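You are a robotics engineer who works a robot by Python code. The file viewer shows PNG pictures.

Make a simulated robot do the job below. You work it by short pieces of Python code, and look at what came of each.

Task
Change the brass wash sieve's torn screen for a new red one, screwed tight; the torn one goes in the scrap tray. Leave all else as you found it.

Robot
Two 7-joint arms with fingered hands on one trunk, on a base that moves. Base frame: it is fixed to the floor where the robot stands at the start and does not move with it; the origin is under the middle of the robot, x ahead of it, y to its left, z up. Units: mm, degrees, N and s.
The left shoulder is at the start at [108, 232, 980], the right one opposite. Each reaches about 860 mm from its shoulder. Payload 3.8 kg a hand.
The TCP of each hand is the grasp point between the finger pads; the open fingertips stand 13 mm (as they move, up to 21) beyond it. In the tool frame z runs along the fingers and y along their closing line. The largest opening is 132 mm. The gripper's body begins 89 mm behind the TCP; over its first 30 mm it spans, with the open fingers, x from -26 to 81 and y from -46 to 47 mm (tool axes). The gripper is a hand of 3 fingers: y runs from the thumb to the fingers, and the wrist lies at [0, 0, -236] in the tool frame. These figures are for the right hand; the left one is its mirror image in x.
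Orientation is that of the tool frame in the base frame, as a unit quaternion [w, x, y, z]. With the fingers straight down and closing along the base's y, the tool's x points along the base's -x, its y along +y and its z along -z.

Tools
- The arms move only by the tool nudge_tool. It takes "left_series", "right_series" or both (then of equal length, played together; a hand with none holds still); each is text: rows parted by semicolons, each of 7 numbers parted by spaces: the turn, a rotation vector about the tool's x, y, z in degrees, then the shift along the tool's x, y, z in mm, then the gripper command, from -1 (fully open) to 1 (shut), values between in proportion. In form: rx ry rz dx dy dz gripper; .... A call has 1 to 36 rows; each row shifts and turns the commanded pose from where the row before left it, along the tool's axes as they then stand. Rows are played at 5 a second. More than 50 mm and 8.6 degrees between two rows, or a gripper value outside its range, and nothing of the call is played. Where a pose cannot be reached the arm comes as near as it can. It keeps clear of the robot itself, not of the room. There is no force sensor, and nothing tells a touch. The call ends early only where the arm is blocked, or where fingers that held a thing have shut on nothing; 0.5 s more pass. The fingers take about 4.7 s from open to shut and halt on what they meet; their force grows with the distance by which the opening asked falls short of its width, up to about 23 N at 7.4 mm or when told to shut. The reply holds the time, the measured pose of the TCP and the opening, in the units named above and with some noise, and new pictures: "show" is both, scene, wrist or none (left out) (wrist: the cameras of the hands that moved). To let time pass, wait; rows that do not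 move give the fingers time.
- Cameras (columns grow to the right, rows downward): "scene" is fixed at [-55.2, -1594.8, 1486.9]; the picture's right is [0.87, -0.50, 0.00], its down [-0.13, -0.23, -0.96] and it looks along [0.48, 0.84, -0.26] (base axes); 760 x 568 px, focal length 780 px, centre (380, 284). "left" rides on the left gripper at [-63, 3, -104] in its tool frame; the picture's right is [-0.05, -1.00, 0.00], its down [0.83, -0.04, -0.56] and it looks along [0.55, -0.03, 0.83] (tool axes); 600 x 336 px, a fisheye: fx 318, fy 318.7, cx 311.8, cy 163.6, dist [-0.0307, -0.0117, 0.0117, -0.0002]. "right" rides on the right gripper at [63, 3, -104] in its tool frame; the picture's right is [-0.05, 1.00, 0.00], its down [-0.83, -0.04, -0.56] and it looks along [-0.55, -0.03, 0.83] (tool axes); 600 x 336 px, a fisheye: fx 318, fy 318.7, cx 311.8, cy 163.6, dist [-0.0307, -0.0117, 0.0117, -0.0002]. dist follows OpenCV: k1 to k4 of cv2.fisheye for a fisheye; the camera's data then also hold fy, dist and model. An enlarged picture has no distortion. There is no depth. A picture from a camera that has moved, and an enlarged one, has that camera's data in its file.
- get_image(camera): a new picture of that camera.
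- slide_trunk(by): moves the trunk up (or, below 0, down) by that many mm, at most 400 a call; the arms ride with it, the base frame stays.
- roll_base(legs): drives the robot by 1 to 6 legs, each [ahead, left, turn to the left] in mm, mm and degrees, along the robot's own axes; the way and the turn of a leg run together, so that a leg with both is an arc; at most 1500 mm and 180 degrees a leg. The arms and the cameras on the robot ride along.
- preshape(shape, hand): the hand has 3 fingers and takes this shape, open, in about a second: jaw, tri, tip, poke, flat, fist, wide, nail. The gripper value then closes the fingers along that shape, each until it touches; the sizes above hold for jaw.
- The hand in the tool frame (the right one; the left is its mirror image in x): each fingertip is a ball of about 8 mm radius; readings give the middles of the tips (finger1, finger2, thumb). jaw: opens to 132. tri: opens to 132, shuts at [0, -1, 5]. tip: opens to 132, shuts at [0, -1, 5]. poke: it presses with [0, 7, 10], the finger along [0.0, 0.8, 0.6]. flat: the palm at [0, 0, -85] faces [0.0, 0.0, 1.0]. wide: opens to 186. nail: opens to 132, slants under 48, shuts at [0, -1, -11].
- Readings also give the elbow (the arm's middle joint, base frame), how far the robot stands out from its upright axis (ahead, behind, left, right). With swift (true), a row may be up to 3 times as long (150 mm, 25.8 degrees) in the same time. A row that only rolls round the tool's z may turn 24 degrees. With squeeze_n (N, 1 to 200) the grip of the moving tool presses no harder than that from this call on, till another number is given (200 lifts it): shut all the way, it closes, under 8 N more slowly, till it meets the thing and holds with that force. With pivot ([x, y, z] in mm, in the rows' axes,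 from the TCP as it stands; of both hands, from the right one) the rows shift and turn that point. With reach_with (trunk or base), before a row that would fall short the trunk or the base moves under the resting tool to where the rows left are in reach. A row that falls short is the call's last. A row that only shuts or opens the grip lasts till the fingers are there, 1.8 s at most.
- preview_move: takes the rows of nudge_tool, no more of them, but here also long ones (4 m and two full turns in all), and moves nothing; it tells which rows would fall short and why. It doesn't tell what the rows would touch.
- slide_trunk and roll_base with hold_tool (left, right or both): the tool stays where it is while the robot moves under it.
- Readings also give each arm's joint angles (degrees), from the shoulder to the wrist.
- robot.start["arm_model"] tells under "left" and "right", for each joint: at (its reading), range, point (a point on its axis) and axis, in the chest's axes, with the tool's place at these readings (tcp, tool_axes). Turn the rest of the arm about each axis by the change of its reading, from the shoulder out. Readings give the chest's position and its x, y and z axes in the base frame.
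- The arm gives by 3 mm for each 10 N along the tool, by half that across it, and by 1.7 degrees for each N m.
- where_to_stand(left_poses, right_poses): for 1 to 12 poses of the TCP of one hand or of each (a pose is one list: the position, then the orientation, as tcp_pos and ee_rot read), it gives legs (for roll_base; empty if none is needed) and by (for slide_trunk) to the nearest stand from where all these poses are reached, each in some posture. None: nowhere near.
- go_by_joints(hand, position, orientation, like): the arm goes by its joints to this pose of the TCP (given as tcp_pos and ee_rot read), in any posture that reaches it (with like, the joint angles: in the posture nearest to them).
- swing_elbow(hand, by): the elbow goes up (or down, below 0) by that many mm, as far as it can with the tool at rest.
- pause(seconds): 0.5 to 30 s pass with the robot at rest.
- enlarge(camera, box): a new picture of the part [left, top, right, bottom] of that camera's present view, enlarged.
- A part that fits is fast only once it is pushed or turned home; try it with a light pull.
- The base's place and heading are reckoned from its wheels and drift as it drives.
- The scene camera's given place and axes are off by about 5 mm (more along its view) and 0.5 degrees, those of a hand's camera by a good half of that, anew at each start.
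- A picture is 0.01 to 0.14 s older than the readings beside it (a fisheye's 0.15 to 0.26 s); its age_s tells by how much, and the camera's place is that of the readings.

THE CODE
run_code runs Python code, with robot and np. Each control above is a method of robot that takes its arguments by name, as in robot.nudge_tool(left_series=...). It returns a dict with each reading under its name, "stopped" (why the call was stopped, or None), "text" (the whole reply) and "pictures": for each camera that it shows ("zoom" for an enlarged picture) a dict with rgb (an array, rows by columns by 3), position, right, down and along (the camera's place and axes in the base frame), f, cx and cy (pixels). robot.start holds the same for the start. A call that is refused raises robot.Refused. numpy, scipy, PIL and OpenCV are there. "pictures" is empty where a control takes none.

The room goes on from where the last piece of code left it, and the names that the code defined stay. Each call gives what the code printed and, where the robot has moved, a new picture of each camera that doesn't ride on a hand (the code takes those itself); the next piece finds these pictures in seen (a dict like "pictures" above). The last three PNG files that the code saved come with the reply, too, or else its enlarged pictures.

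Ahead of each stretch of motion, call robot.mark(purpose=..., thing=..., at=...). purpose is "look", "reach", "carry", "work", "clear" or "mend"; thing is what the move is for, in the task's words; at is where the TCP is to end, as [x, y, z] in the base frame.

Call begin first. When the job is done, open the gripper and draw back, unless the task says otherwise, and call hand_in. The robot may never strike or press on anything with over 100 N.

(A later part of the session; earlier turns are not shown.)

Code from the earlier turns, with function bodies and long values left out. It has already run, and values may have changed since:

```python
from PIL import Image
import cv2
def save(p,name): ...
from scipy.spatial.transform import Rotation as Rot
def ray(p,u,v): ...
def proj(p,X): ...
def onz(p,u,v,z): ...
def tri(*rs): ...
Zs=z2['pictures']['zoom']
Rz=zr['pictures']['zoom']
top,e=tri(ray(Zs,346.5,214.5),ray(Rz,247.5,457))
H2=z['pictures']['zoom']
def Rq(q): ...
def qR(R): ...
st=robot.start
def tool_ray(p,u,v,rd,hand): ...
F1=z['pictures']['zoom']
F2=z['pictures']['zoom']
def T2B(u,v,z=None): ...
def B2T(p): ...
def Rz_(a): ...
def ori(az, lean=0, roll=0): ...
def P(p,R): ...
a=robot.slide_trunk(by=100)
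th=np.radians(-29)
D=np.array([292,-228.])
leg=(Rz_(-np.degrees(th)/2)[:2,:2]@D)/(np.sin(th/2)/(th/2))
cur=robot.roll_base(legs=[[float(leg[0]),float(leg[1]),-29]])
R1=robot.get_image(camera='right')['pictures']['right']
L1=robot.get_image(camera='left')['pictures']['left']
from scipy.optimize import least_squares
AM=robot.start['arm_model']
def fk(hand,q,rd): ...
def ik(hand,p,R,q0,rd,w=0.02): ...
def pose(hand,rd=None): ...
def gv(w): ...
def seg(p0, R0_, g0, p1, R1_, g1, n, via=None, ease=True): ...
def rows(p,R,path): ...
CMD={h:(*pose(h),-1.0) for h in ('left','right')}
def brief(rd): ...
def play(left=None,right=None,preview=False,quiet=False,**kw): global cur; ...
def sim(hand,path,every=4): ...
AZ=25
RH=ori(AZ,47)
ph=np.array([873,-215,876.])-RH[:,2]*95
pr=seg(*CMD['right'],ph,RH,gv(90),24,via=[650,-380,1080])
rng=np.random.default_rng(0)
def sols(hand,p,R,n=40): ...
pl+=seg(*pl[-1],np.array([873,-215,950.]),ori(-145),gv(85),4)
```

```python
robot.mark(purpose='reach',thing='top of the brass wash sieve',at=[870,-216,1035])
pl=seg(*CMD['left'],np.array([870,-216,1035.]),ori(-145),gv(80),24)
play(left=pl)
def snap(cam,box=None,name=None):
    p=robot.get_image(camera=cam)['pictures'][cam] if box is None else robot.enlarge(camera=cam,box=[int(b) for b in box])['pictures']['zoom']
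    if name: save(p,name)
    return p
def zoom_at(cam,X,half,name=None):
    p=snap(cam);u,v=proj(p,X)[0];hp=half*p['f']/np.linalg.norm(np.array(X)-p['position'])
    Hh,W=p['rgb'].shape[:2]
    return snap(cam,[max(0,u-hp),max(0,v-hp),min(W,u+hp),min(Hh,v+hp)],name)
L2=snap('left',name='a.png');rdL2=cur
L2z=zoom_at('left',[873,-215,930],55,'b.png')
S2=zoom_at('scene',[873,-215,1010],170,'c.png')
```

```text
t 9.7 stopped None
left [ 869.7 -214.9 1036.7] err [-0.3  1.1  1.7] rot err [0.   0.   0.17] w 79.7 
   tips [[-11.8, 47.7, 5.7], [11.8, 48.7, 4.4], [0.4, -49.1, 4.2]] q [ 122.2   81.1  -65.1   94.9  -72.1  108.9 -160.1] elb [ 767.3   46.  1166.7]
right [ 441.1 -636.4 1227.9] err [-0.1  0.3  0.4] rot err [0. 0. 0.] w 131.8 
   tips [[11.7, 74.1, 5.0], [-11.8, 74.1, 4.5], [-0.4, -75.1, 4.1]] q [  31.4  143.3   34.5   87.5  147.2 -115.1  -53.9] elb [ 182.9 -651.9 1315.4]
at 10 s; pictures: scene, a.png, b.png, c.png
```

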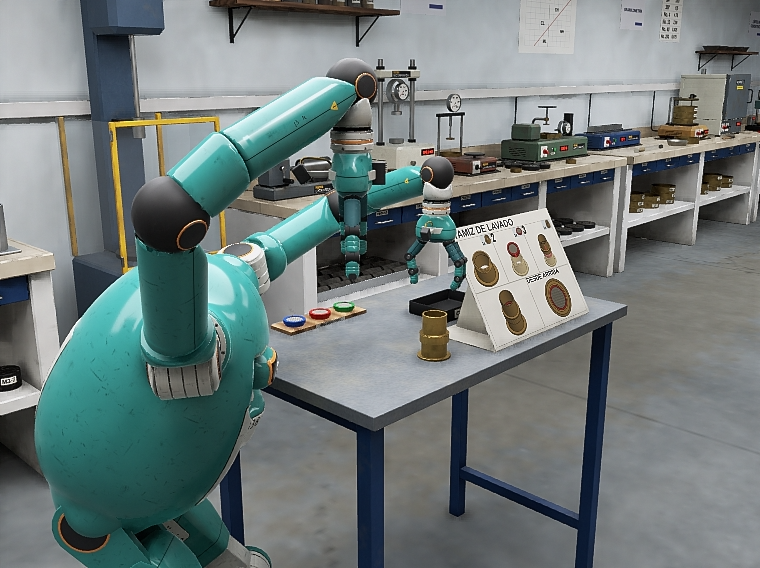

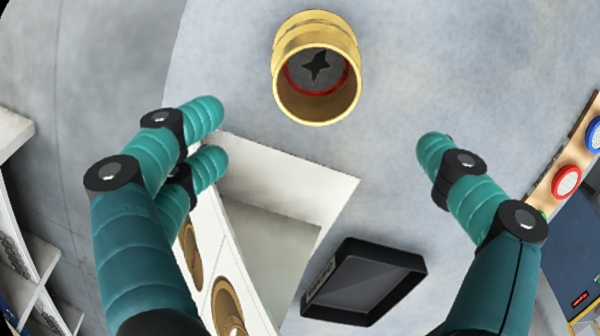

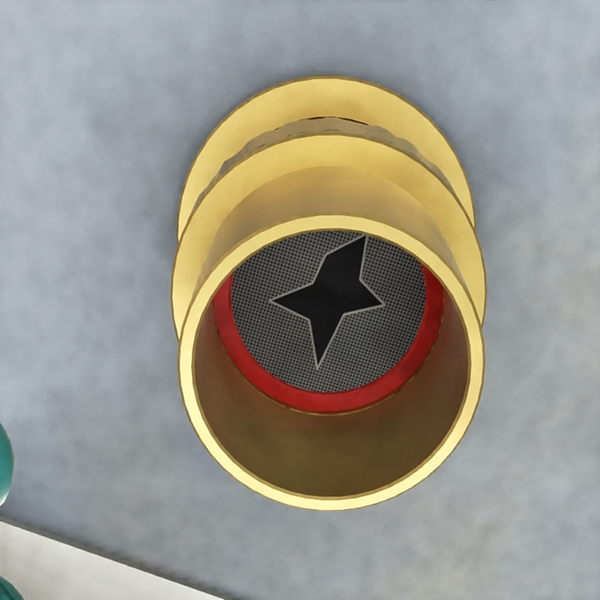

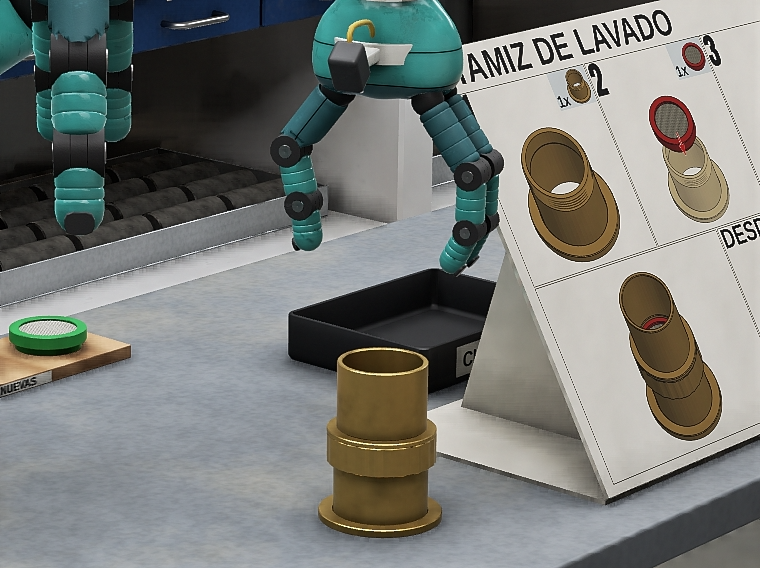

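```python
from scipy.ndimage import map_coordinates,gaussian_filter
def circ(c,r,a): 
    a=np.radians(a);return np.array(c)+r*np.stack([np.cos(a),np.sin(a),0*a],1)
def fitc(p,pts,z):
    X=np.array([onz(p,u,v,z)[:2] for u,v in pts])
    s=least_squares(lambda x:np.linalg.norm(X-x[:2],axis=1)-x[2],np.r_[X.mean(0),30],loss='soft_l1',f_scale=0.2)
    return s.x,round(float(np.median(np.abs(s.fun))),2)
def edges(p,c,r,angs,w=1.2,ch=(1,1,1),sign=0):
    im=gaussian_filter(p['rgb'].astype(float)@np.array(ch,float),1.0);o=[]
    for a in angs:
        rr=np.linspace(r-w,r+w,41);X=np.array(c)+np.outer(rr,[np.cos(np.radians(a)),np.sin(np.radians(a)),0])
        uv=proj(p,X);val=map_coordinates(im,[uv[:,1],uv[:,0]],order=1,mode='nearest');g=np.gradient(val)
        k=np.argmax(np.abs(g) if sign==0 else g*sign);o.append(uv[k])
    return np.array(o)
def overlay(p,cs,name,pts=()):
    im=p['rgb'].copy()
    for c,r in cs:
        for u,v in proj(p,circ(c,r,np.arange(0,360,6.))): cv2.circle(im,(int(round(u)),int(round(v))),1,(0,0,255),-1)
    for X in pts:
        u,v=proj(p,X)[0];cv2.drawMarker(im,(int(round(u)),int(round(v))),(255,0,255),cv2.MARKER_CROSS,12)
    Image.fromarray(im).save(name)
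topp=[(331,215),(178,360),(331,511),(485,360),(222,467),(440,467)]
flp=[(330,76),(250,98),(410,103),(195,158),(458,160)]
for z in (950,955,960,965): print(z,fitc(L2z,topp,z),fitc(L2z,flp,z-94))
for (u,v,x) in [(111,174,-20),(160,118,-19),(522,220,-8),(465,161,-7)]:
    o,d=tool_ray(L2,u,v,rdL2,'left');print(o,o+d*(x-o[0])/d[0])
p,R=pose('left');print(proj(S2,[p+R@np.array(f) for f in cur['left_fingertips']]),proj(S2,top))
print('table corner',onz(L1,381,42,857),'red',tri(ray(L1,21,137),ray(L2,569,183)),'blue',tri(ray(L1,51,169),ray(L2,598,133)))
print('red',onz(L1,21,137,880),onz(L2,569,183,880))
print('tray',[onz(L2,u,v,887) for u,v in [(349,254),(427,273),(369,326),(301,315)]])
print('card',onz(L2,361,179,859),onz(L2,215,130,859))
```

```text
950 (array([ 874.21, -206.99,   28.55]), 0.09) (array([ 873.14, -208.35,   38.57]), 0.01)
955 (array([ 872.85, -208.17,   27.8 ]), 0.08) (array([ 872.24, -209.12,   37.89]), 0.01)
960 (array([ 871.48, -209.35,   27.06]), 0.08) (array([ 871.34, -209.88,   37.22]), 0.01)
965 (array([ 870.11, -210.52,   26.31]), 0.08) (array([ 870.44, -210.64,   36.54]), 0.01)
[ -60.39    2.72 -104.4 ] [-20.    49.13 -51.97]
[ -60.39    2.72 -104.4 ] [-19.    49.34 -19.78]
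[ -60.39    2.72 -104.4 ] [ -8.   -60.85 -50.45]
[ -60.39    2.72 -104.4 ] [ -7.   -54.03 -18.4 ]
[[446.24 266.27]
 [461.51 254.63]
 [302.04 240.62]] [[380.56 367.56]]
table corner [ 591.06 -431.91  857.  ] red (array([762.61, 153.63, 876.3 ]), [6.1, 6.1]) blue (array([675.43, 151.08, 859.41]), [2.3, 2.3])
red [760.83 136.19 880.  ] [762.13 159.26 880.  ]
tray [array([1032.79,  -29.08,  887.  ]), array([1001.21,   94.83,  887.  ]), array([1161.57,  139.95,  887.  ]), array([1195.79,   18.03,  887.  ])]
card [952.73 -80.71 859.  ] [ 999.27 -240.83  859.  ]
at 10 s; pictures: none, as the robot has not moved
```

```python
def tipsw(hand,rd=None):
    rd=rd or cur;p,R=pose(hand,rd);return [p+R@np.array(f) for f in rd[hand+'_fingertips']]
def ball_overlay(p,Xs,name,r=8):
    im=p['rgb'].copy()
    for X in Xs:
        d=X-p['position'];d/=np.linalg.norm(d);a=np.cross(d,[0.3,0.5,1]);a/=np.linalg.norm(a);b=np.cross(d,a)
        for t in np.arange(0,6.28,0.1):
            u,v=proj(p,X+r*(a*np.cos(t)+b*np.sin(t)))[0];cv2.circle(im,(int(round(u)),int(round(v))),1,(255,0,0),-1)
    if name: Image.fromarray(im).save(name)
    return im
tw=tipsw('left')
Za=zoom_at('left',(tw[0]+tw[1])/2,28);Zb=zoom_at('left',tw[2],28)
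Image.fromarray(np.hstack([ball_overlay(Za,tw,None),ball_overlay(Zb,tw,None)])).save('a.png')
tr=tipsw('right',st)
Image.fromarray(np.hstack([ball_overlay(F1,tr,None),ball_overlay(F2,tr,None)])).save('b.png')
print(proj(Za,tw),proj(Zb,tw),Za['f'],Zb['f'])
Sh=zoom_at('scene',pose('left')[0]+[0,0,45],90);ball_overlay(Sh,tw,'c.png');print(proj(Sh,tw),Sh['f'])
```

```text
[[ 330.1   215.35]
 [ 352.9   411.55]
 [1219.26  364.49]] [[-653.72  158.62]
 [-630.21  360.93]
 [ 263.07  312.4 ]] 1122.9 1157.8
[[509.81 466.7 ]
 [538.15 445.11]
 [242.25 419.12]] 5339.8
at 10 s; pictures: a.png, b.png, c.png
```

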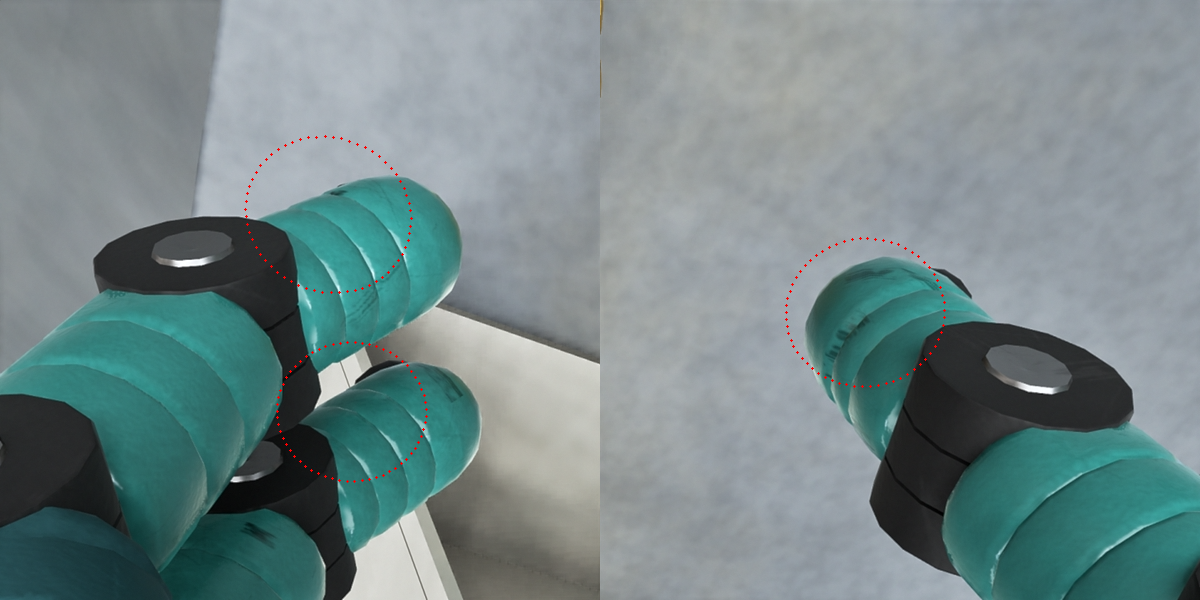

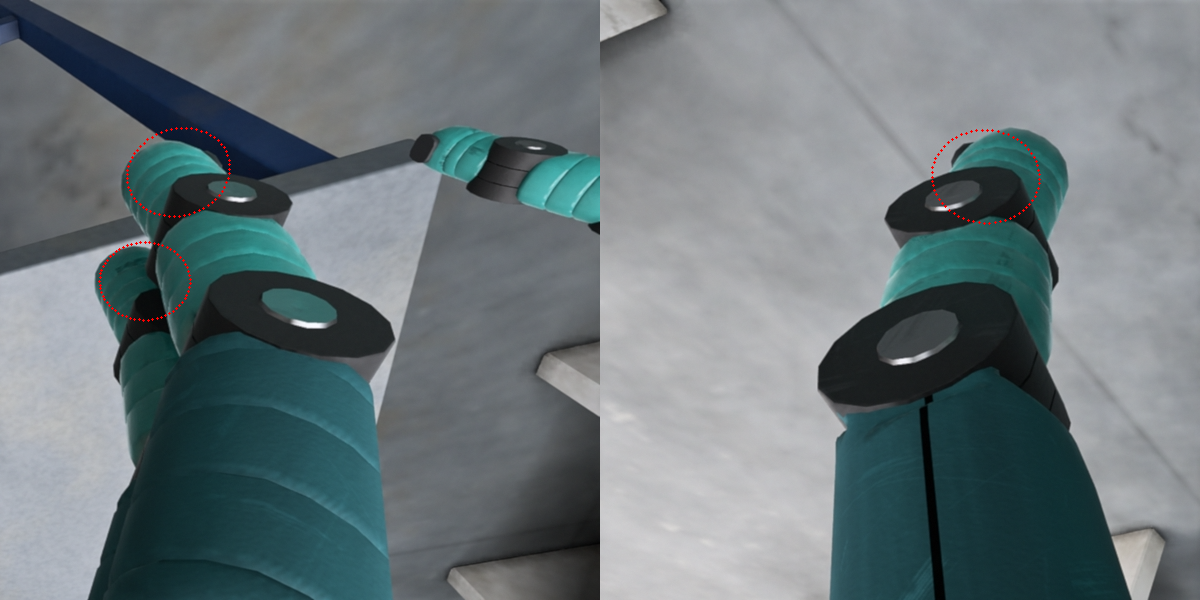

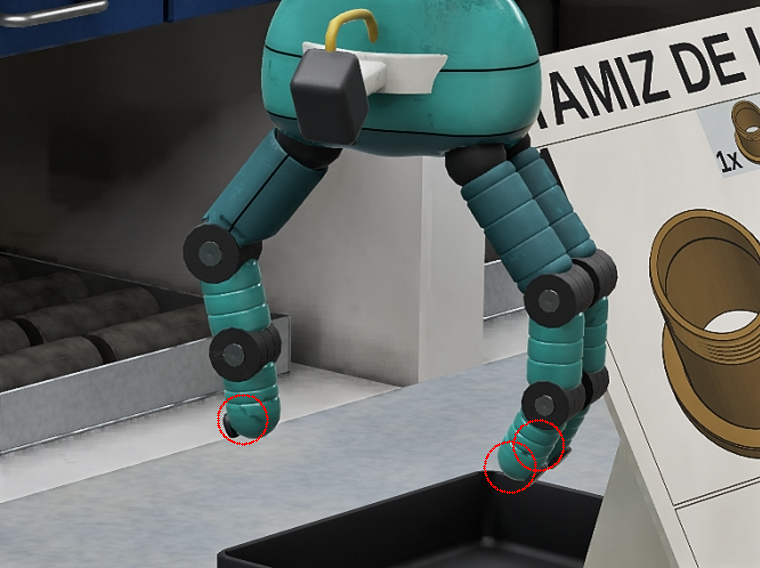

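```python
CAL={'left':np.zeros(6),'right':np.zeros(6)}
def fix(p,hand,rd,c=None):
    c=CAL[hand] if c is None else c;t,R=pose(hand,rd);q=dict(p)
    dR=R@Rot.from_rotvec(np.radians(c[3:])).as_matrix()@R.T
    q['position']=p['position']+R@c[:3]
    for k in('right','down','along'): q[k]=dR@p[k]
    return q
def rres(p,uv,X):
    o,d=ray(p,*uv);return np.cross(np.array(X)-o,d)
obsL=[(Za,(391,247),tw[0]),(Za,(419,426),tw[1]),(Zb,(279,330),tw[2])]
obsR=[(F1,(166,180),tr[0]),(F1,(134,282),tr[1]),(F2,(416,175),tr[2])]
for h,obs,rd in(('left',obsL,rdL2),('right',obsR,st)):
    s=least_squares(lambda c:np.r_[np.concatenate([rres(fix(p,h,rd,c),uv,X) for p,uv,X in obs])/0.8,c[:3]/3.5,c[3:]/0.3],np.zeros(6))
    CAL[h]=s.x;print(h,s.x,s.fun[:9]*0.8)
Lc=fix(L2z,'left',rdL2)
for z in (955,960,965): print(z,fitc(Lc,topp,z),fitc(Lc,flp,z-94))
print('red',tri(ray(fix(L1,'left',dict(left_tcp_pos=[632.8,-366.2,1105.9],left_ee_rot=[0,.249,.968,0])),21,137),ray(fix(L2,'left',rdL2),569,183)))
print('top from start',tri(ray(Zs,346.5,214.5),ray(fix(Rz,'right',st),247.5,457)))
# scene camera tied to the left fingertips
off=np.mean([np.array(uv)-proj(Sh,X)[0] for uv,X in zip([(521,457),(548,438),(254,413)],tw)],0)/Sh['f'];print(off*1700)
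def fixS(p):
    q=dict(p);q['cx']=p['cx']+off[0]*p['f'];q['cy']=p['cy']+off[1]*p['f'];return q
print('top',tri(ray(fixS(Zs),346.5,214.5),ray(Lc,*proj(Lc,[*fitc(Lc,topp,960)[0][:2],960])[0])))
```

```text
left [-4.74  4.57 -4.3  -0.05 -0.02  0.1 ] [-0.09 -0.56 -0.04  0.51  0.66  0.45 -0.29 -0.09 -0.12]
right [ 3.13 -1.34 -4.69  0.08  0.   -0.08] [ 0.04 -0.24 -0.13 -0.18 -0.02 -0.13  0.35  0.24  0.04]
955 (array([ 872.91, -213.9 ,   28.44]), 0.09) (array([ 871.93, -215.28,   38.47]), 0.01)
960 (array([ 871.54, -215.07,   27.69]), 0.09) (array([ 871.03, -216.03,   37.8 ]), 0.01)
965 (array([ 870.17, -216.24,   26.95]), 0.08) (array([ 870.13, -216.79,   37.12]), 0.01)
red (array([765.87, 122.42, 898.8 ]), [3.7, 3.7])
top from start (array([ 873.18, -215.96,  959.93]), [2.5, 2.5])
[ 3.48 -2.43]
top (array([ 871.19, -214.81,  959.83]), [0.5, 0.5])
at 10 s; pictures: none, as the robot has not moved
```

```python
C0=np.array([871.3,-215.3]);ZT=861.
AZ=17;RH=ori(AZ,52);dirh=np.array([np.cos(np.radians(AZ)),np.sin(np.radians(AZ)),0])
phold=np.r_[C0,ZT+19]-2*dirh-RH[:,2]*4.5
pre=phold-RH[:,2]*135
qh,e=ik('right',phold,RH,np.array([129,17,-91,88,57,-45,-24.]),cur);print(qh,e,fk('right',qh,cur)[2][3])
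qp,e=ik('right',pre,RH,qh,cur);print(pre,qp,e,fk('right',qp,cur)[2][3])
q0=np.array(cur['right_joint angles'])
for t in np.linspace(0,1,11):
    a,B,pts=fk('right',q0+(qp-q0)*t,cur);print(round(t,1),a.round(0),B[:,2],pts[3].round(0),pts[5].round(0))
```

```text
[126.31  14.81 -90.01  90.28  42.96 -53.21  -9.24] 0.004847406163388273 [ 571.56 -536.16 1104.41]
[ 764.26 -248.02  965.88] [134.16  28.69 -83.57 117.32  49.25 -66.05  -1.78] 0.004072965318496963 [ 540.77 -591.69 1172.43]
0.0 [ 442. -637. 1228.] [-0. -0. -1.] [ 183. -654. 1316.] [ 442. -637. 1464.]
0.1 [ 435. -713. 1199.] [ 0.15  0.02 -0.99] [ 149. -696. 1271.] [ 399. -717. 1433.]
0.2 [ 446. -770. 1151.] [ 0.25  0.04 -0.97] [ 139. -734. 1217.] [ 387. -779. 1379.]
0.3 [ 484. -799. 1094.] [ 0.32  0.06 -0.95] [ 156. -767. 1164.] [ 408. -813. 1318.]
0.4 [ 546. -795. 1042.] [ 0.37  0.07 -0.93] [ 197. -789. 1118.] [ 459. -813. 1261.]
0.5 [ 622. -757. 1005.] [ 0.42  0.08 -0.91] [ 257. -798. 1087.] [ 524. -775. 1219.]
0.6 [ 698. -685.  987.] [ 0.47  0.07 -0.88] [ 327. -790. 1074.] [ 586. -702. 1195.]
0.7 [ 758. -587.  985.] [ 0.55  0.07 -0.83] [ 398. -765. 1080.] [ 628. -602. 1181.]
0.8 [ 792. -472.  988.] [ 0.64  0.08 -0.77] [ 462. -721. 1103.] [ 641. -491. 1169.]
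0.9 [ 793. -353.  986.] [ 0.71  0.14 -0.69] [ 511. -662. 1136.] [ 624. -386. 1148.]
1.0 [ 764. -248.  966.] [ 0.75  0.23 -0.62] [ 541. -592. 1172.] [ 586. -302. 1111.]
at 10 s; pictures: none, as the robot has not moved
```

```python
robot.mark(purpose='reach',thing='base of the brass wash sieve',at=[float(x) for x in phold])
cur=robot.go_by_joints(hand='right',position=[float(x) for x in pre],orientation=qR(RH),like=[float(x) for x in qp])
CMD['right']=(pre,RH,-1.0);brief(cur);print(cur['chest position'])
R3=fix(snap('right',name='a.png'),'right',cur);rdR3=cur
R3z=zoom_at('right',np.r_[C0,905],70)
def model(c=None,zt=None):
    c=C0 if c is None else c;zt=ZT if zt is None else zt
    return [(np.r_[c,zt+h],r) for h,r in((0,37.8),(5,37.8),(5,28.9),(37,33.3),(56,33.3),(99,27.7))]
overlay(fix(R3z,'right',cur),model(),'b.png')
```

```text
Traceback (most recent call last):
  File "code17", line 3, in <module>
    cur=robot.go_by_joints(hand='right',position=[float(x) for x in pre],orientation=qR(RH),like=[float(x) for x in qp])
Refused: it found no way there; nothing moved
at 10 s; pictures: scene
```

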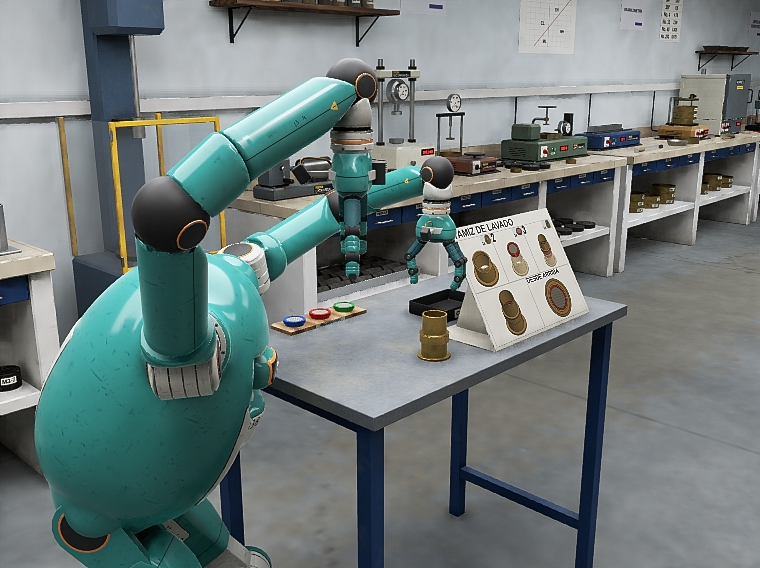

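```python
def dev(q1):
    P_=np.array([fk('right',q0+(q1-q0)*t,cur)[0] for t in np.linspace(0,1,21)]);a,b=P_[0],P_[-1];d=(b-a)/np.linalg.norm(b-a)
    s=np.clip((P_-a)@d,0,np.linalg.norm(b-a));return np.linalg.norm(P_-a-np.outer(s,d),axis=1).max().round(0),P_[:,2].min().round(0),np.linalg.norm(np.diff(P_,axis=0),axis=1).sum().round(0)
for tp,Rt in((pre,RH),(np.array([740,-290,1000.]),RH),(np.array([730,-350,1020.]),ori(12,45)),(np.array([700,-430,1050.]),ori(8,38))):
    print(tp)
    for seed in([86,-5,-38,86,23,-81,-70],[99,8,-55,87,38,-71,-52],[113,15,-72,87,49,-59,-38],[129,17,-91,88,57,-45,-24],[140,15,-105,87,61,-33,-13]):
        q,e=ik('right',tp,Rt,np.array(seed,float),cur);print('  ',q.round(0),round(e,1),fk('right',q,cur)[2][3].round(0),dev(q))
```

```text
[ 764.26 -248.02  965.88]
   [  84.   -4.  -38.  116.   15. -105.  -58.] 0.0 [ 519. -481.  881.] (np.float64(387.0), np.float64(819.0), np.float64(1144.0))
   [ 99.  13. -51. 116.  32. -95. -35.] 0.0 [ 549. -562.  967.] (np.float64(343.0), np.float64(883.0), np.float64(1064.0))
   [116.  24. -66. 117.  43. -81. -17.] 0.0 [ 555. -597. 1070.] (np.float64(310.0), np.float64(936.0), np.float64(1011.0))
   [135.  29. -84. 117.  49. -66.  -1.] 0.0 [ 540. -591. 1176.] (np.float64(285.0), np.float64(966.0), np.float64(980.0))
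   [148.  29. -97. 117.  51. -54.  10.] 0.0 [ 520. -564. 1241.] (np.float64(274.0), np.float64(966.0), np.float64(972.0))
[ 740. -290. 1000.]
   [  86.   -1.  -31.  123.   21. -113.  -58.] 0.0 [ 526. -502.  894.] (np.float64(353.0), np.float64(865.0), np.float64(1043.0))
   [100.  19. -45. 124.  40. -99. -34.] 0.0 [ 543. -596.  985.] (np.float64(308.0), np.float64(923.0), np.float64(960.0))
   [118.  32. -62. 125.  50. -83. -17.] 0.0 [ 534. -638. 1094.] (np.float64(277.0), np.float64(974.0), np.float64(909.0))
   [138.  39. -82. 125.  55. -65.  -3.] 0.0 [ 507. -633. 1203.] (np.float64(256.0), np.float64(1000.0), np.float64(885.0))
   [152.  39. -97. 125.  55. -52.   7.] 0.0 [ 482. -605. 1269.] (np.float64(250.0), np.float64(1000.0), np.float64(884.0))
[ 730. -350. 1020.]
   [  97.   16.  -31.  123.   44. -115.  -42.] 0.0 [ 541. -588.  969.] (np.float64(286.0), np.float64(941.0), np.float64(879.0))
   [ 104.   26.  -39.  123.   53. -105.  -33.] 0.0 [ 534. -629. 1018.] (np.float64(267.0), np.float64(964.0), np.float64(842.0))
   [121.  41. -60. 124.  65. -84. -20.] 0.0 [ 505. -672. 1130.] (np.float64(236.0), np.float64(1009.0), np.float64(788.0))
   [143.  48. -83. 125.  71. -63. -11.] 0.0 [ 466. -662. 1235.] (np.float64(218.0), np.float64(1020.0), np.float64(764.0))
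   [ 159.   47. -102.  125.   74.  -47.   -5.] 0.0 [ 434. -628. 1301.] (np.float64(210.0), np.float64(1020.0), np.float64(759.0))
[ 700. -430. 1050.]
   [ 104.   33.  -28.  123.   66. -115.  -36.] 0.0 [ 513. -666. 1034.] (np.float64(223.0), np.float64(1006.0), np.float64(700.0))
   [ 107.   38.  -32.  124.   70. -109.  -33.] 0.0 [ 502. -683. 1056.] (np.float64(215.0), np.float64(1015.0), np.float64(685.0))
   [123.  55. -55. 124.  81. -86. -27.] 0.0 [ 450. -719. 1157.] (np.float64(189.0), np.float64(1047.0), np.float64(637.0))
   [144.  62. -81. 125.  88. -67. -25.] 0.0 [ 404. -708. 1243.] (np.float64(177.0), np.float64(1050.0), np.float64(617.0))
   [159.  62. -99. 125.  93. -54. -25.] 0.0 [ 377. -683. 1293.] (np.float64(170.0), np.float64(1050.0), np.float64(609.0))
at 10 s; pictures: none, as the robot has not moved
```

```python
robot.mark(purpose='reach',thing='base of the brass wash sieve',at=[float(x) for x in phold])
mid=np.array([680,-420,1050.]);Rm=ori(8,38)
qm,e=ik('right',mid,Rm,np.array([136,60,-72,125,85,-74,-26.]),cur);print(qm,e,dev(qm))
cur=robot.go_by_joints(hand='right',position=[float(x) for x in mid],orientation=qR(Rm),like=[float(x) for x in qm])
CMD['right']=(mid,Rm,-1.0);brief(cur);print(cur['chest position'])
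pre=phold-70*dirh+[0,0,35]
pr=seg(*CMD['right'],pre,RH,gv(100),12,via=[730,-270,960])
play(right=pr+seg(*pr[-1],phold,RH,gv(92),4),preview=True)
```

```text
[137.5   60.38 -70.27 128.47  86.5  -74.31 -21.65] 0.0008286710174453165 (np.float64(174.0), np.float64(1050.0), np.float64(610.0))
t 14.7 stopped None
left [ 869.5 -214.9 1036.6] err [-0.5  1.1  1.6] rot err [ 0.03 -0.11  0.17] w 79.7 
   tips [[-11.8, 47.7, 5.7], [11.8, 48.7, 4.4], [0.4, -49.1, 4.2]] q [ 122.2   81.2  -65.1   95.   -72.1  108.9 -160. ] elb [ 767.3   46.  1166.7]
right [ 679.3 -419.6 1049.8] err [-0.7  0.4 -0.2] rot err [-0.11 -0.15  0.08] w 131.8 
   tips [[11.7, 74.1, 5.0], [-11.8, 74.1, 4.5], [-0.4, -75.1, 4.1]] q [136.6  60.2 -69.2 128.5  86.2 -75.  -21.8] elb [ 417.  -712.9 1215.5]
[326.7, -246.5, 1064.5]
every row is in reach
right fingertips at the last pose, as now bent (base frame): [[841.0, -147.0, 870.0], [855.0, -143.0, 889.0], [891.0, -288.0, 880.0]]
at 15 s; pictures: scene
```

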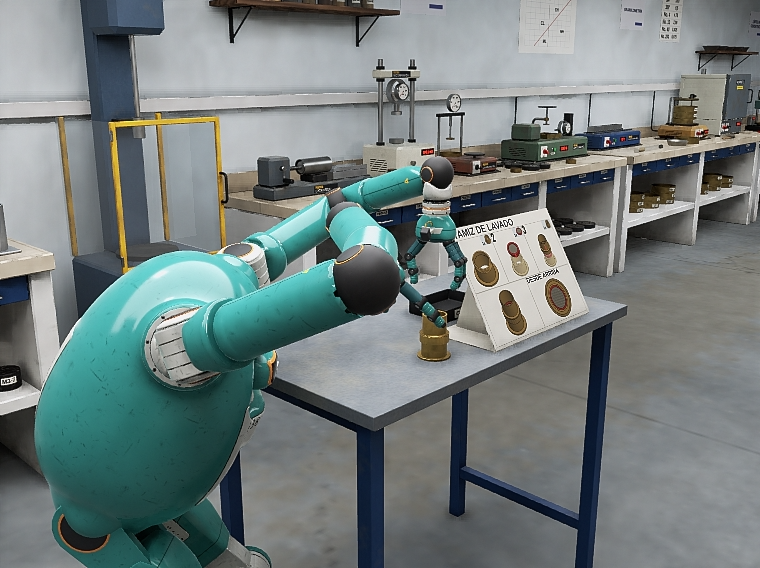

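```python
def model(c=None,zt=None):
    c=C0 if c is None else c;zt=ZT if zt is None else zt
    return [(np.r_[c,zt+h],r) for h,r in((0,37.8),(5,37.8),(5,28.9),(37,33.3),(56,33.3),(99,27.7))]
pre=phold-55*dirh+[0,0,22]
pr=seg(*CMD['right'],pre,RH,gv(96),13,via=[735,-265,955])
play(right=pr)
R3=fix(snap('right',name='a.png'),'right',cur);rdR3=cur
R3z=zoom_at('right',np.r_[C0,905],70)
overlay(fix(R3z,'right',cur),model(),'b.png')
S3=zoom_at('scene',np.r_[C0,905]-30*dirh,90);ball_overlay(fixS(S3),tipsw('right'),'c.png')
```

```text
t 17.8 stopped None
left [ 869.6 -214.8 1036.6] err [-0.4  1.2  1.6] rot err [ 0.03 -0.11  0.17] w 79.7 
   tips [[-11.8, 47.7, 5.7], [11.8, 48.7, 4.4], [0.4, -49.1, 4.2]] q [ 122.3   81.2  -65.1   95.   -72.1  108.9 -160. ] elb [ 770.6   46.7 1165.1]
right [ 814.3 -233.6  904.2] err [ 0.9  -0.6  -0.57] rot err [-0.07  0.21 -0.13] w 92.0 
   tips [[11.9, 53.1, 4.8], [-12.0, 54.5, 5.3], [-0.4, -54.1, 4.9]] q [124.9  21.2 -85.4 105.1  41.1 -62.7  -6.7] elb [ 560.4 -569.2 1109.1]
at 18 s; pictures: scene, a.png, b.png, c.png
```

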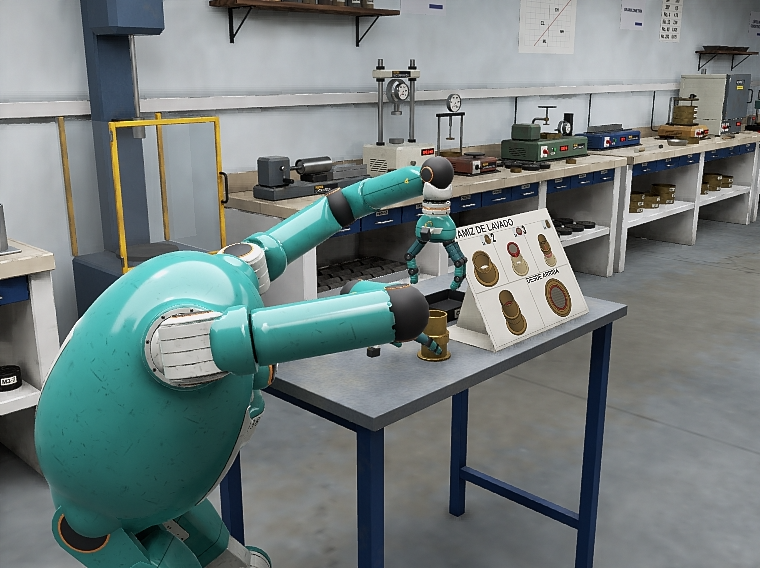

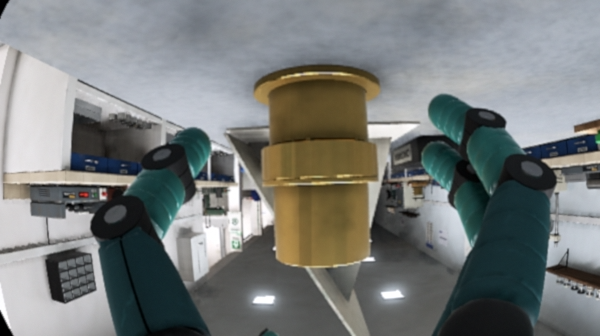

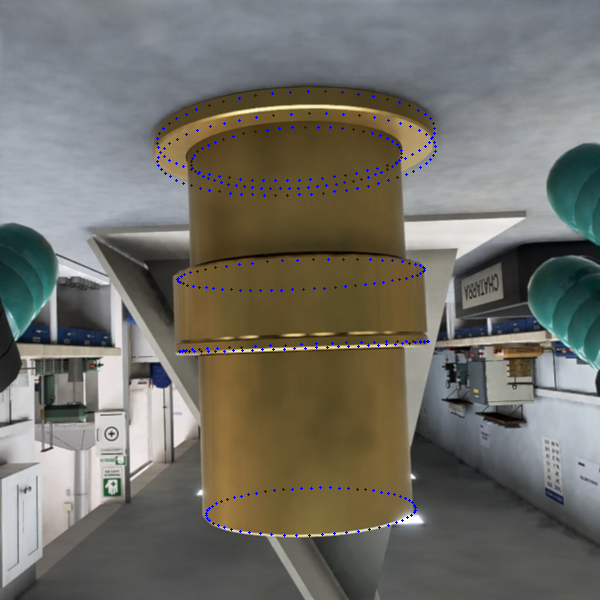

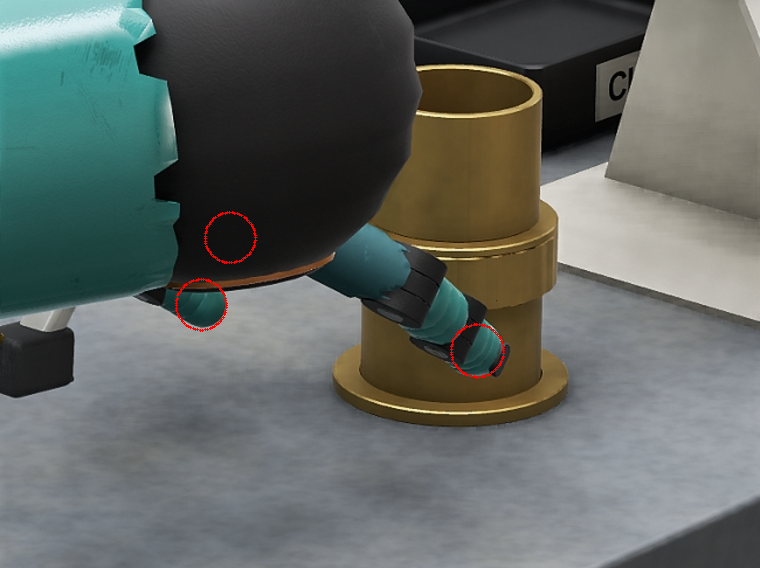

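```python
ZT=860.3;C0=np.array([871.4,-215.7])
phold=np.r_[C0,ZT+19]-2*dirh-RH[:,2]*5
pr=seg(*CMD['right'],phold,RH,gv(86),5)
pg=np.r_[C0,ZT+93]
pl=[CMD['left']]*5+seg(*CMD['left'],pg,ori(-150),gv(68),4)
pl+=[(pg,ori(-150+20*i),gv(60)) for i in range(1,17)]
play(left=pl,right=pr+[pr[-1]]*(len(pl)-5),preview=True)
```

```text
every row is in reach
left fingertips at the last pose, as now bent (base frame): [[851.0, -260.0, 949.0], [875.0, -264.0, 949.0], [880.0, -166.0, 950.0]]
right fingertips at the last pose, as now bent (base frame): [[847.0, -167.0, 870.0], [861.0, -163.0, 889.0], [885.0, -268.0, 879.0]]
at 18 s; pictures: scene
```

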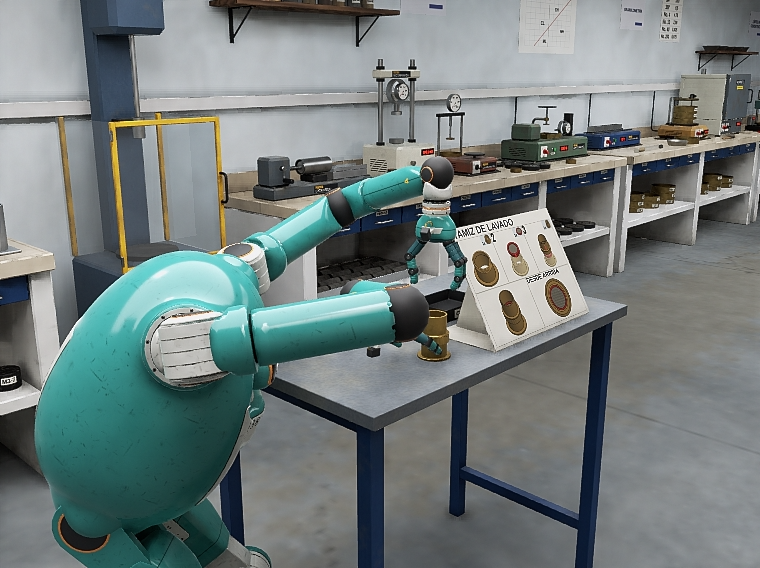

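```python
pr=seg(*CMD['right'],phold,RH,gv(88),6,via=phold-20*dirh+[0,0,3])
play(right=pr)
print(np.array(tipsw('right')))
R4=snap('right',[110,30,520,300]);R4=fix(R4,'right',cur);overlay(R4,model(),'a.png',tipsw('right'))
S3=zoom_at('scene',np.r_[C0,895]-10*dirh,70);ball_overlay(fixS(S3),tipsw('right'),'b.png')
L4=snap('left',name='c.png')
```

```text
t 19.3 stopped None
left [ 869.6 -214.8 1036.5] err [-0.4  1.2  1.5] rot err [ 0.03 -0.11  0.17] w 79.7 
   tips [[-11.8, 47.7, 5.7], [11.8, 48.7, 4.4], [0.4, -49.1, 4.2]] q [ 122.2   81.2  -65.1   95.   -72.1  108.9 -160. ] elb [ 769.5   42.8 1165.7]
right [ 866.2 -218.4  881.5] err [ 0.48 -0.96 -0.88] rot err [0.   0.06 0.03] w 87.0 
   tips [[12.3, 52.0, 5.3], [-11.6, 52.0, 5.1], [-0.6, -52.7, 4.1]] q [123.7  14.8 -87.2  90.3  42.1 -55.2 -11.9] elb [ 573.1 -539.4 1093. ]
[[ 847.71 -169.67  868.57]
 [ 861.65 -165.41  887.51]
 [ 885.07 -267.74  879.42]]
at 19 s; pictures: scene, a.png, b.png, c.png
```

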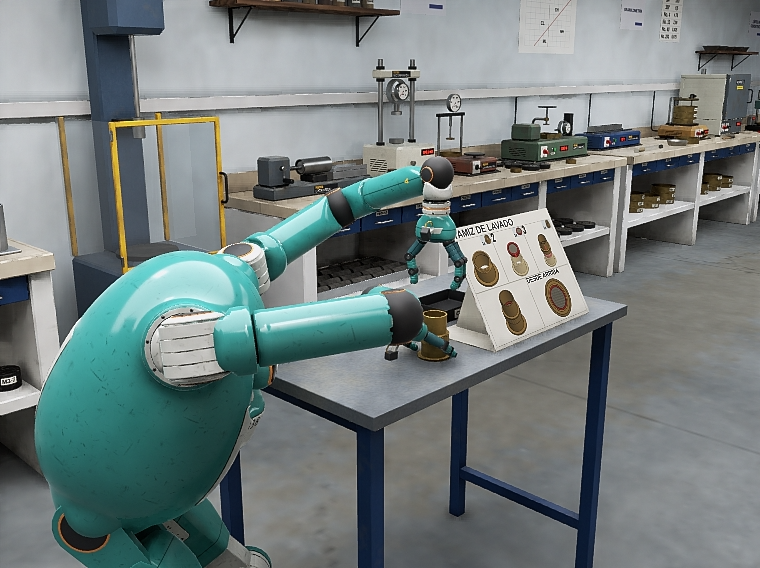

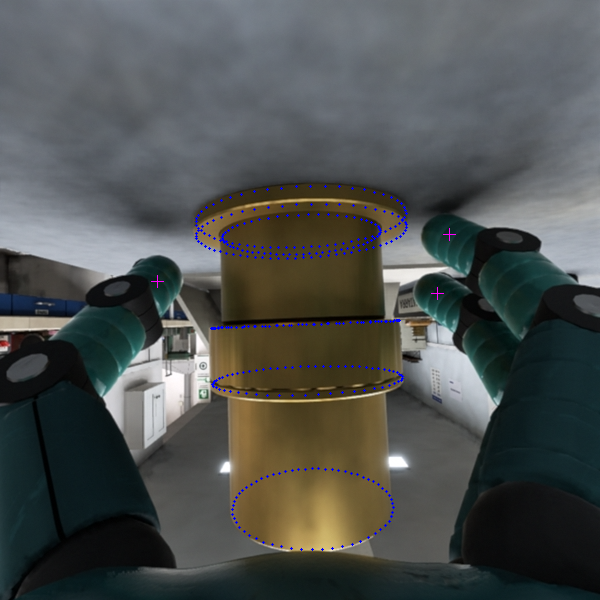

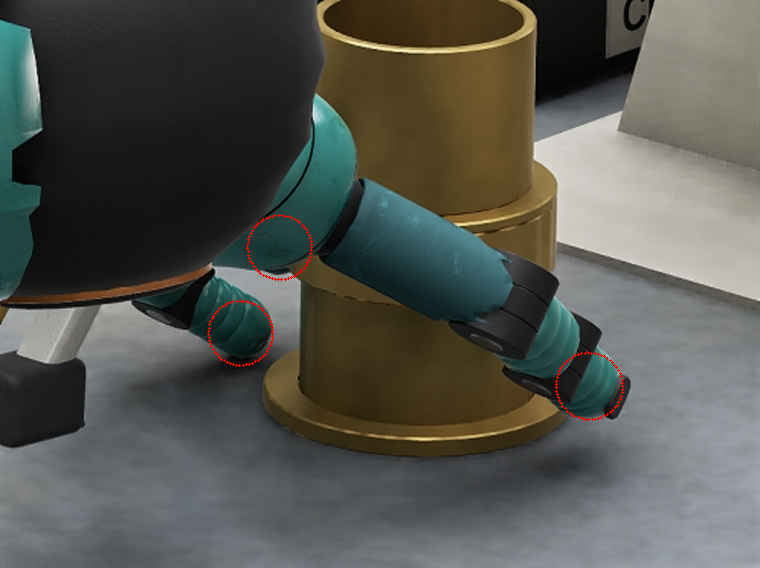

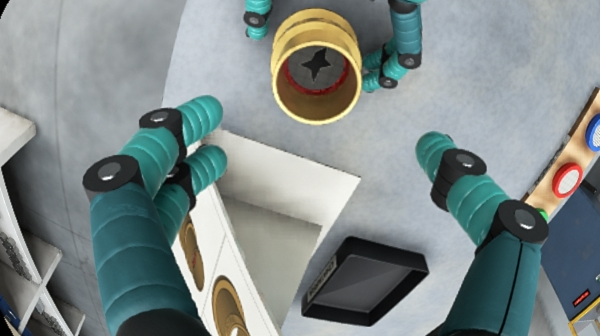

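```python
robot.mark(purpose='reach',thing='base of the brass wash sieve',at=[float(x) for x in phold])
ph2=phold+RH[:,1]*2.5+[0,0,0.4]
pr=seg(*CMD['right'],ph2,RH,gv(72),3,ease=False)
pr+=seg(*pr[-1],ph2,RH,gv(46),7,ease=False)+[(ph2,RH,gv(46))]
play(right=pr)
print(np.array(tipsw('right')))
R4=snap('right',[180,60,450,250]);R4=fix(R4,'right',cur);overlay(R4,model(),'a.png',tipsw('right'))
S3=zoom_at('scene',np.r_[C0,895]-10*dirh,70);ball_overlay(fixS(S3),tipsw('right'),'b.png')
L4=fix(zoom_at('left',[873,-215,930],75),'left',cur);overlay(L4,model(),'c.png',tipsw('right'))
```

```text
t 22.7 stopped None
left [ 869.7 -215.1 1036.5] err [-0.3  0.9  1.5] rot err [ 0.03 -0.11  0.17] w 79.7 
   tips [[-11.8, 47.7, 5.7], [11.8, 48.7, 4.4], [0.4, -49.1, 4.2]] q [ 122.2   81.2  -65.1   95.   -72.1  108.9 -160. ] elb [ 769.5   42.8 1165.7]
right [ 865.8 -215.9  883.2] err [ 0.81 -0.85  0.42] rot err [ 0.25  0.15 -0.24] w 53.1 
   tips [[12.2, 35.6, 4.4], [-11.5, 32.1, 4.9], [0.2, -34.9, 4.1]] q [123.8  14.6 -87.   90.1  42.3 -55.3 -11.9] elb [ 569.6 -539.5 1089.2]
[[ 851.63 -182.92  871.06]
 [ 867.04 -182.04  889.39]
 [ 878.83 -248.41  880.34]]
at 23 s; pictures: scene, a.png, b.png, c.png
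```

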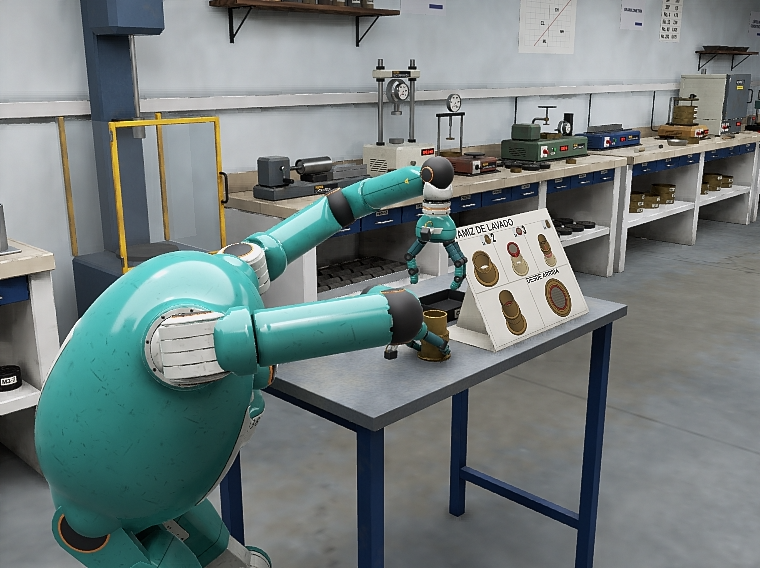

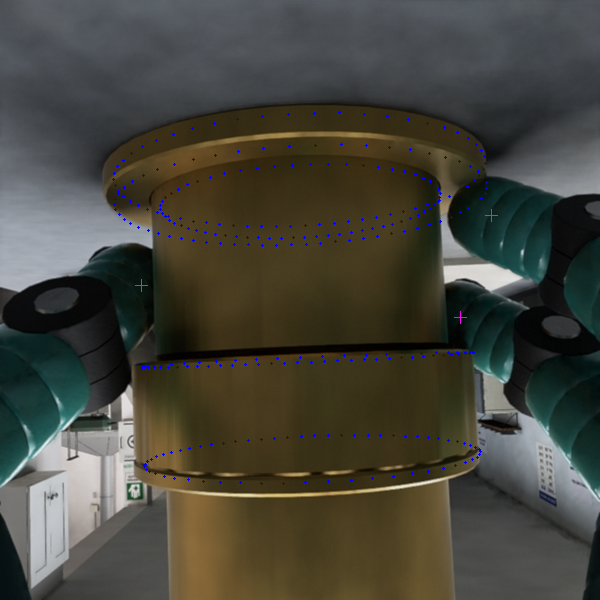

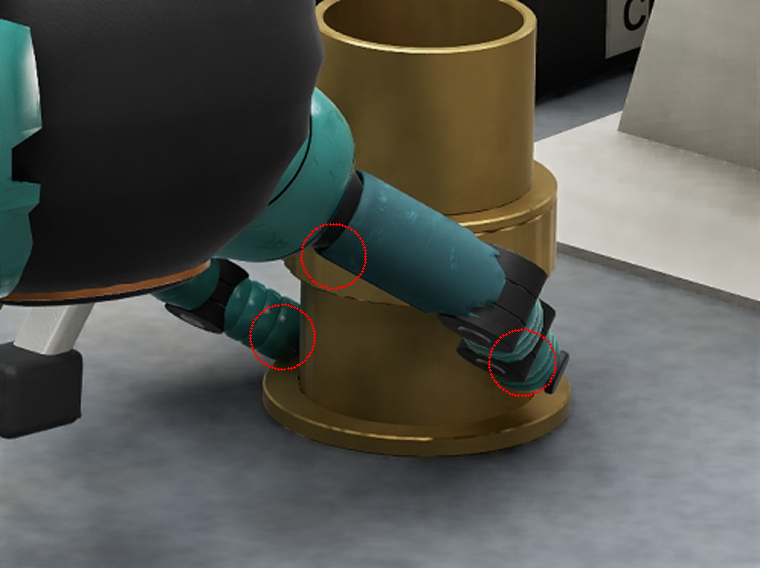

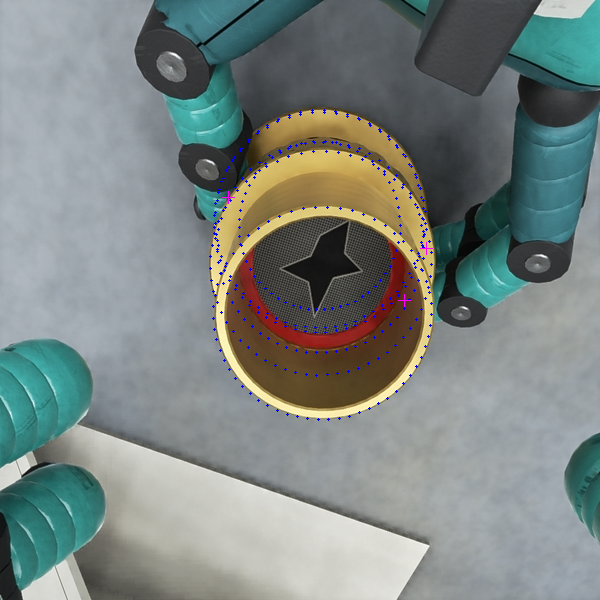

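```python
for z in (970,980,990): print(z,[(onz(L4,u,v,z)[:2]-C0,round(np.linalg.norm(onz(L4,u,v,z)[:2]-C0),1)) for u,v in [(416,65),(487,96)]])
for (u,v) in [(522,133),(495,139),(482,138),(519,54),(495,58)]:
    o,d=tool_ray(fixS(H2),u,v,st,'right');print([o+d*(y-o[1])/d[1] for y in(-11,11)])
L5=snap('left',[250,0,450,110],'a.png')
```

```text
970 [(array([-56.07, -20.62]), np.float64(59.7)), (array([-60.97,  -5.46]), np.float64(61.2))]
980 [(array([-55.77, -21.9 ]), np.float64(59.9)), (array([-60.39,  -7.6 ]), np.float64(60.9))]
990 [(array([-55.47, -23.18]), np.float64(60.1)), (array([-59.81,  -9.74]), np.float64(60.6))]
[array([ -43.29,  -11.  , -106.14]), array([ -50.59,   11.  , -101.84])]
[array([ -32.53,  -11.  , -104.82]), array([ -39.65,   11.  , -100.51])]
[array([ -27.46,  -11.  , -105.69]), array([ -34.49,   11.  , -101.39])]
[array([ -43.77,  -11.  , -136.59]), array([ -51.08,   11.  , -132.82])]
[array([ -34.28,  -11.  , -135.85]), array([ -41.43,   11.  , -132.06])]
at 23 s; pictures: a.png
```

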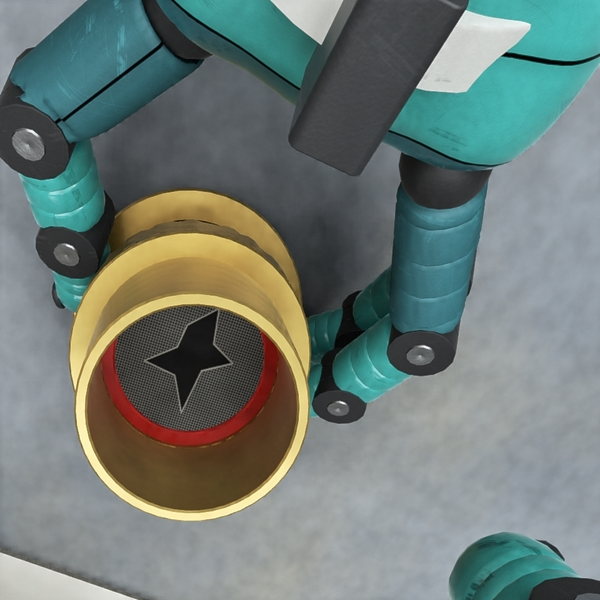

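```python
p,R=pose('left');CMD['left']=(np.array([869.6,-214.9,1036.5]),Rz_(0.17)@CMD['left'][1],CMD['left'][2])
pg=np.r_[C0,ZT+93]
robot.mark(purpose='reach',thing='top of the brass wash sieve',at=[float(x) for x in pg])
pl=seg(*CMD['left'],pg,ori(-153),gv(68),7)
play(left=pl)
L5=fix(snap('left',[150,20,470,300]),'left',cur);overlay(L5,model(),'a.png',tipsw('left'))
S3=zoom_at('scene',np.r_[C0,945],100);ball_overlay(fixS(S3),tipsw('left'),'b.png')
e=edges(L5,np.r_[C0,ZT+99],27.7,np.r_[-30:90:6,150:270:6],w=2.0,ch=(1,1,0),sign=-1);print(fitc(L5,e,ZT+99),fitc(L5,e,ZT+100))
```

```text
t 24.6 stopped None
left [ 872.2 -215.4  951.7] err [ 0.8  0.3 -1.6] rot err [ 0.25 -0.06  0.07] w 67.9 
   tips [[-12.0, 41.9, 4.4], [11.5, 42.1, 4.5], [0.2, -43.5, 4.5]] q [ 111.9   82.8  -66.   102.   -76.8   98.9 -167.1] elb [ 773.1   59.5 1136.6]
right [ 865.7 -215.8  883.3] err [ 0.71 -0.75  0.52] rot err [ 0.22  0.35 -0.23] w 52.9 
   tips [[12.2, 35.6, 4.4], [-11.5, 32.1, 4.9], [0.2, -34.9, 4.1]] q [123.8  14.6 -86.9  90.1  42.4 -55.2 -12. ] elb [ 569.6 -539.5 1089.2]
(array([ 869.34, -216.03,   27.61]), 0.15) (array([ 868.82, -216.39,   27.34]), 0.15)
at 25 s; pictures: scene, a.png, b.png
```

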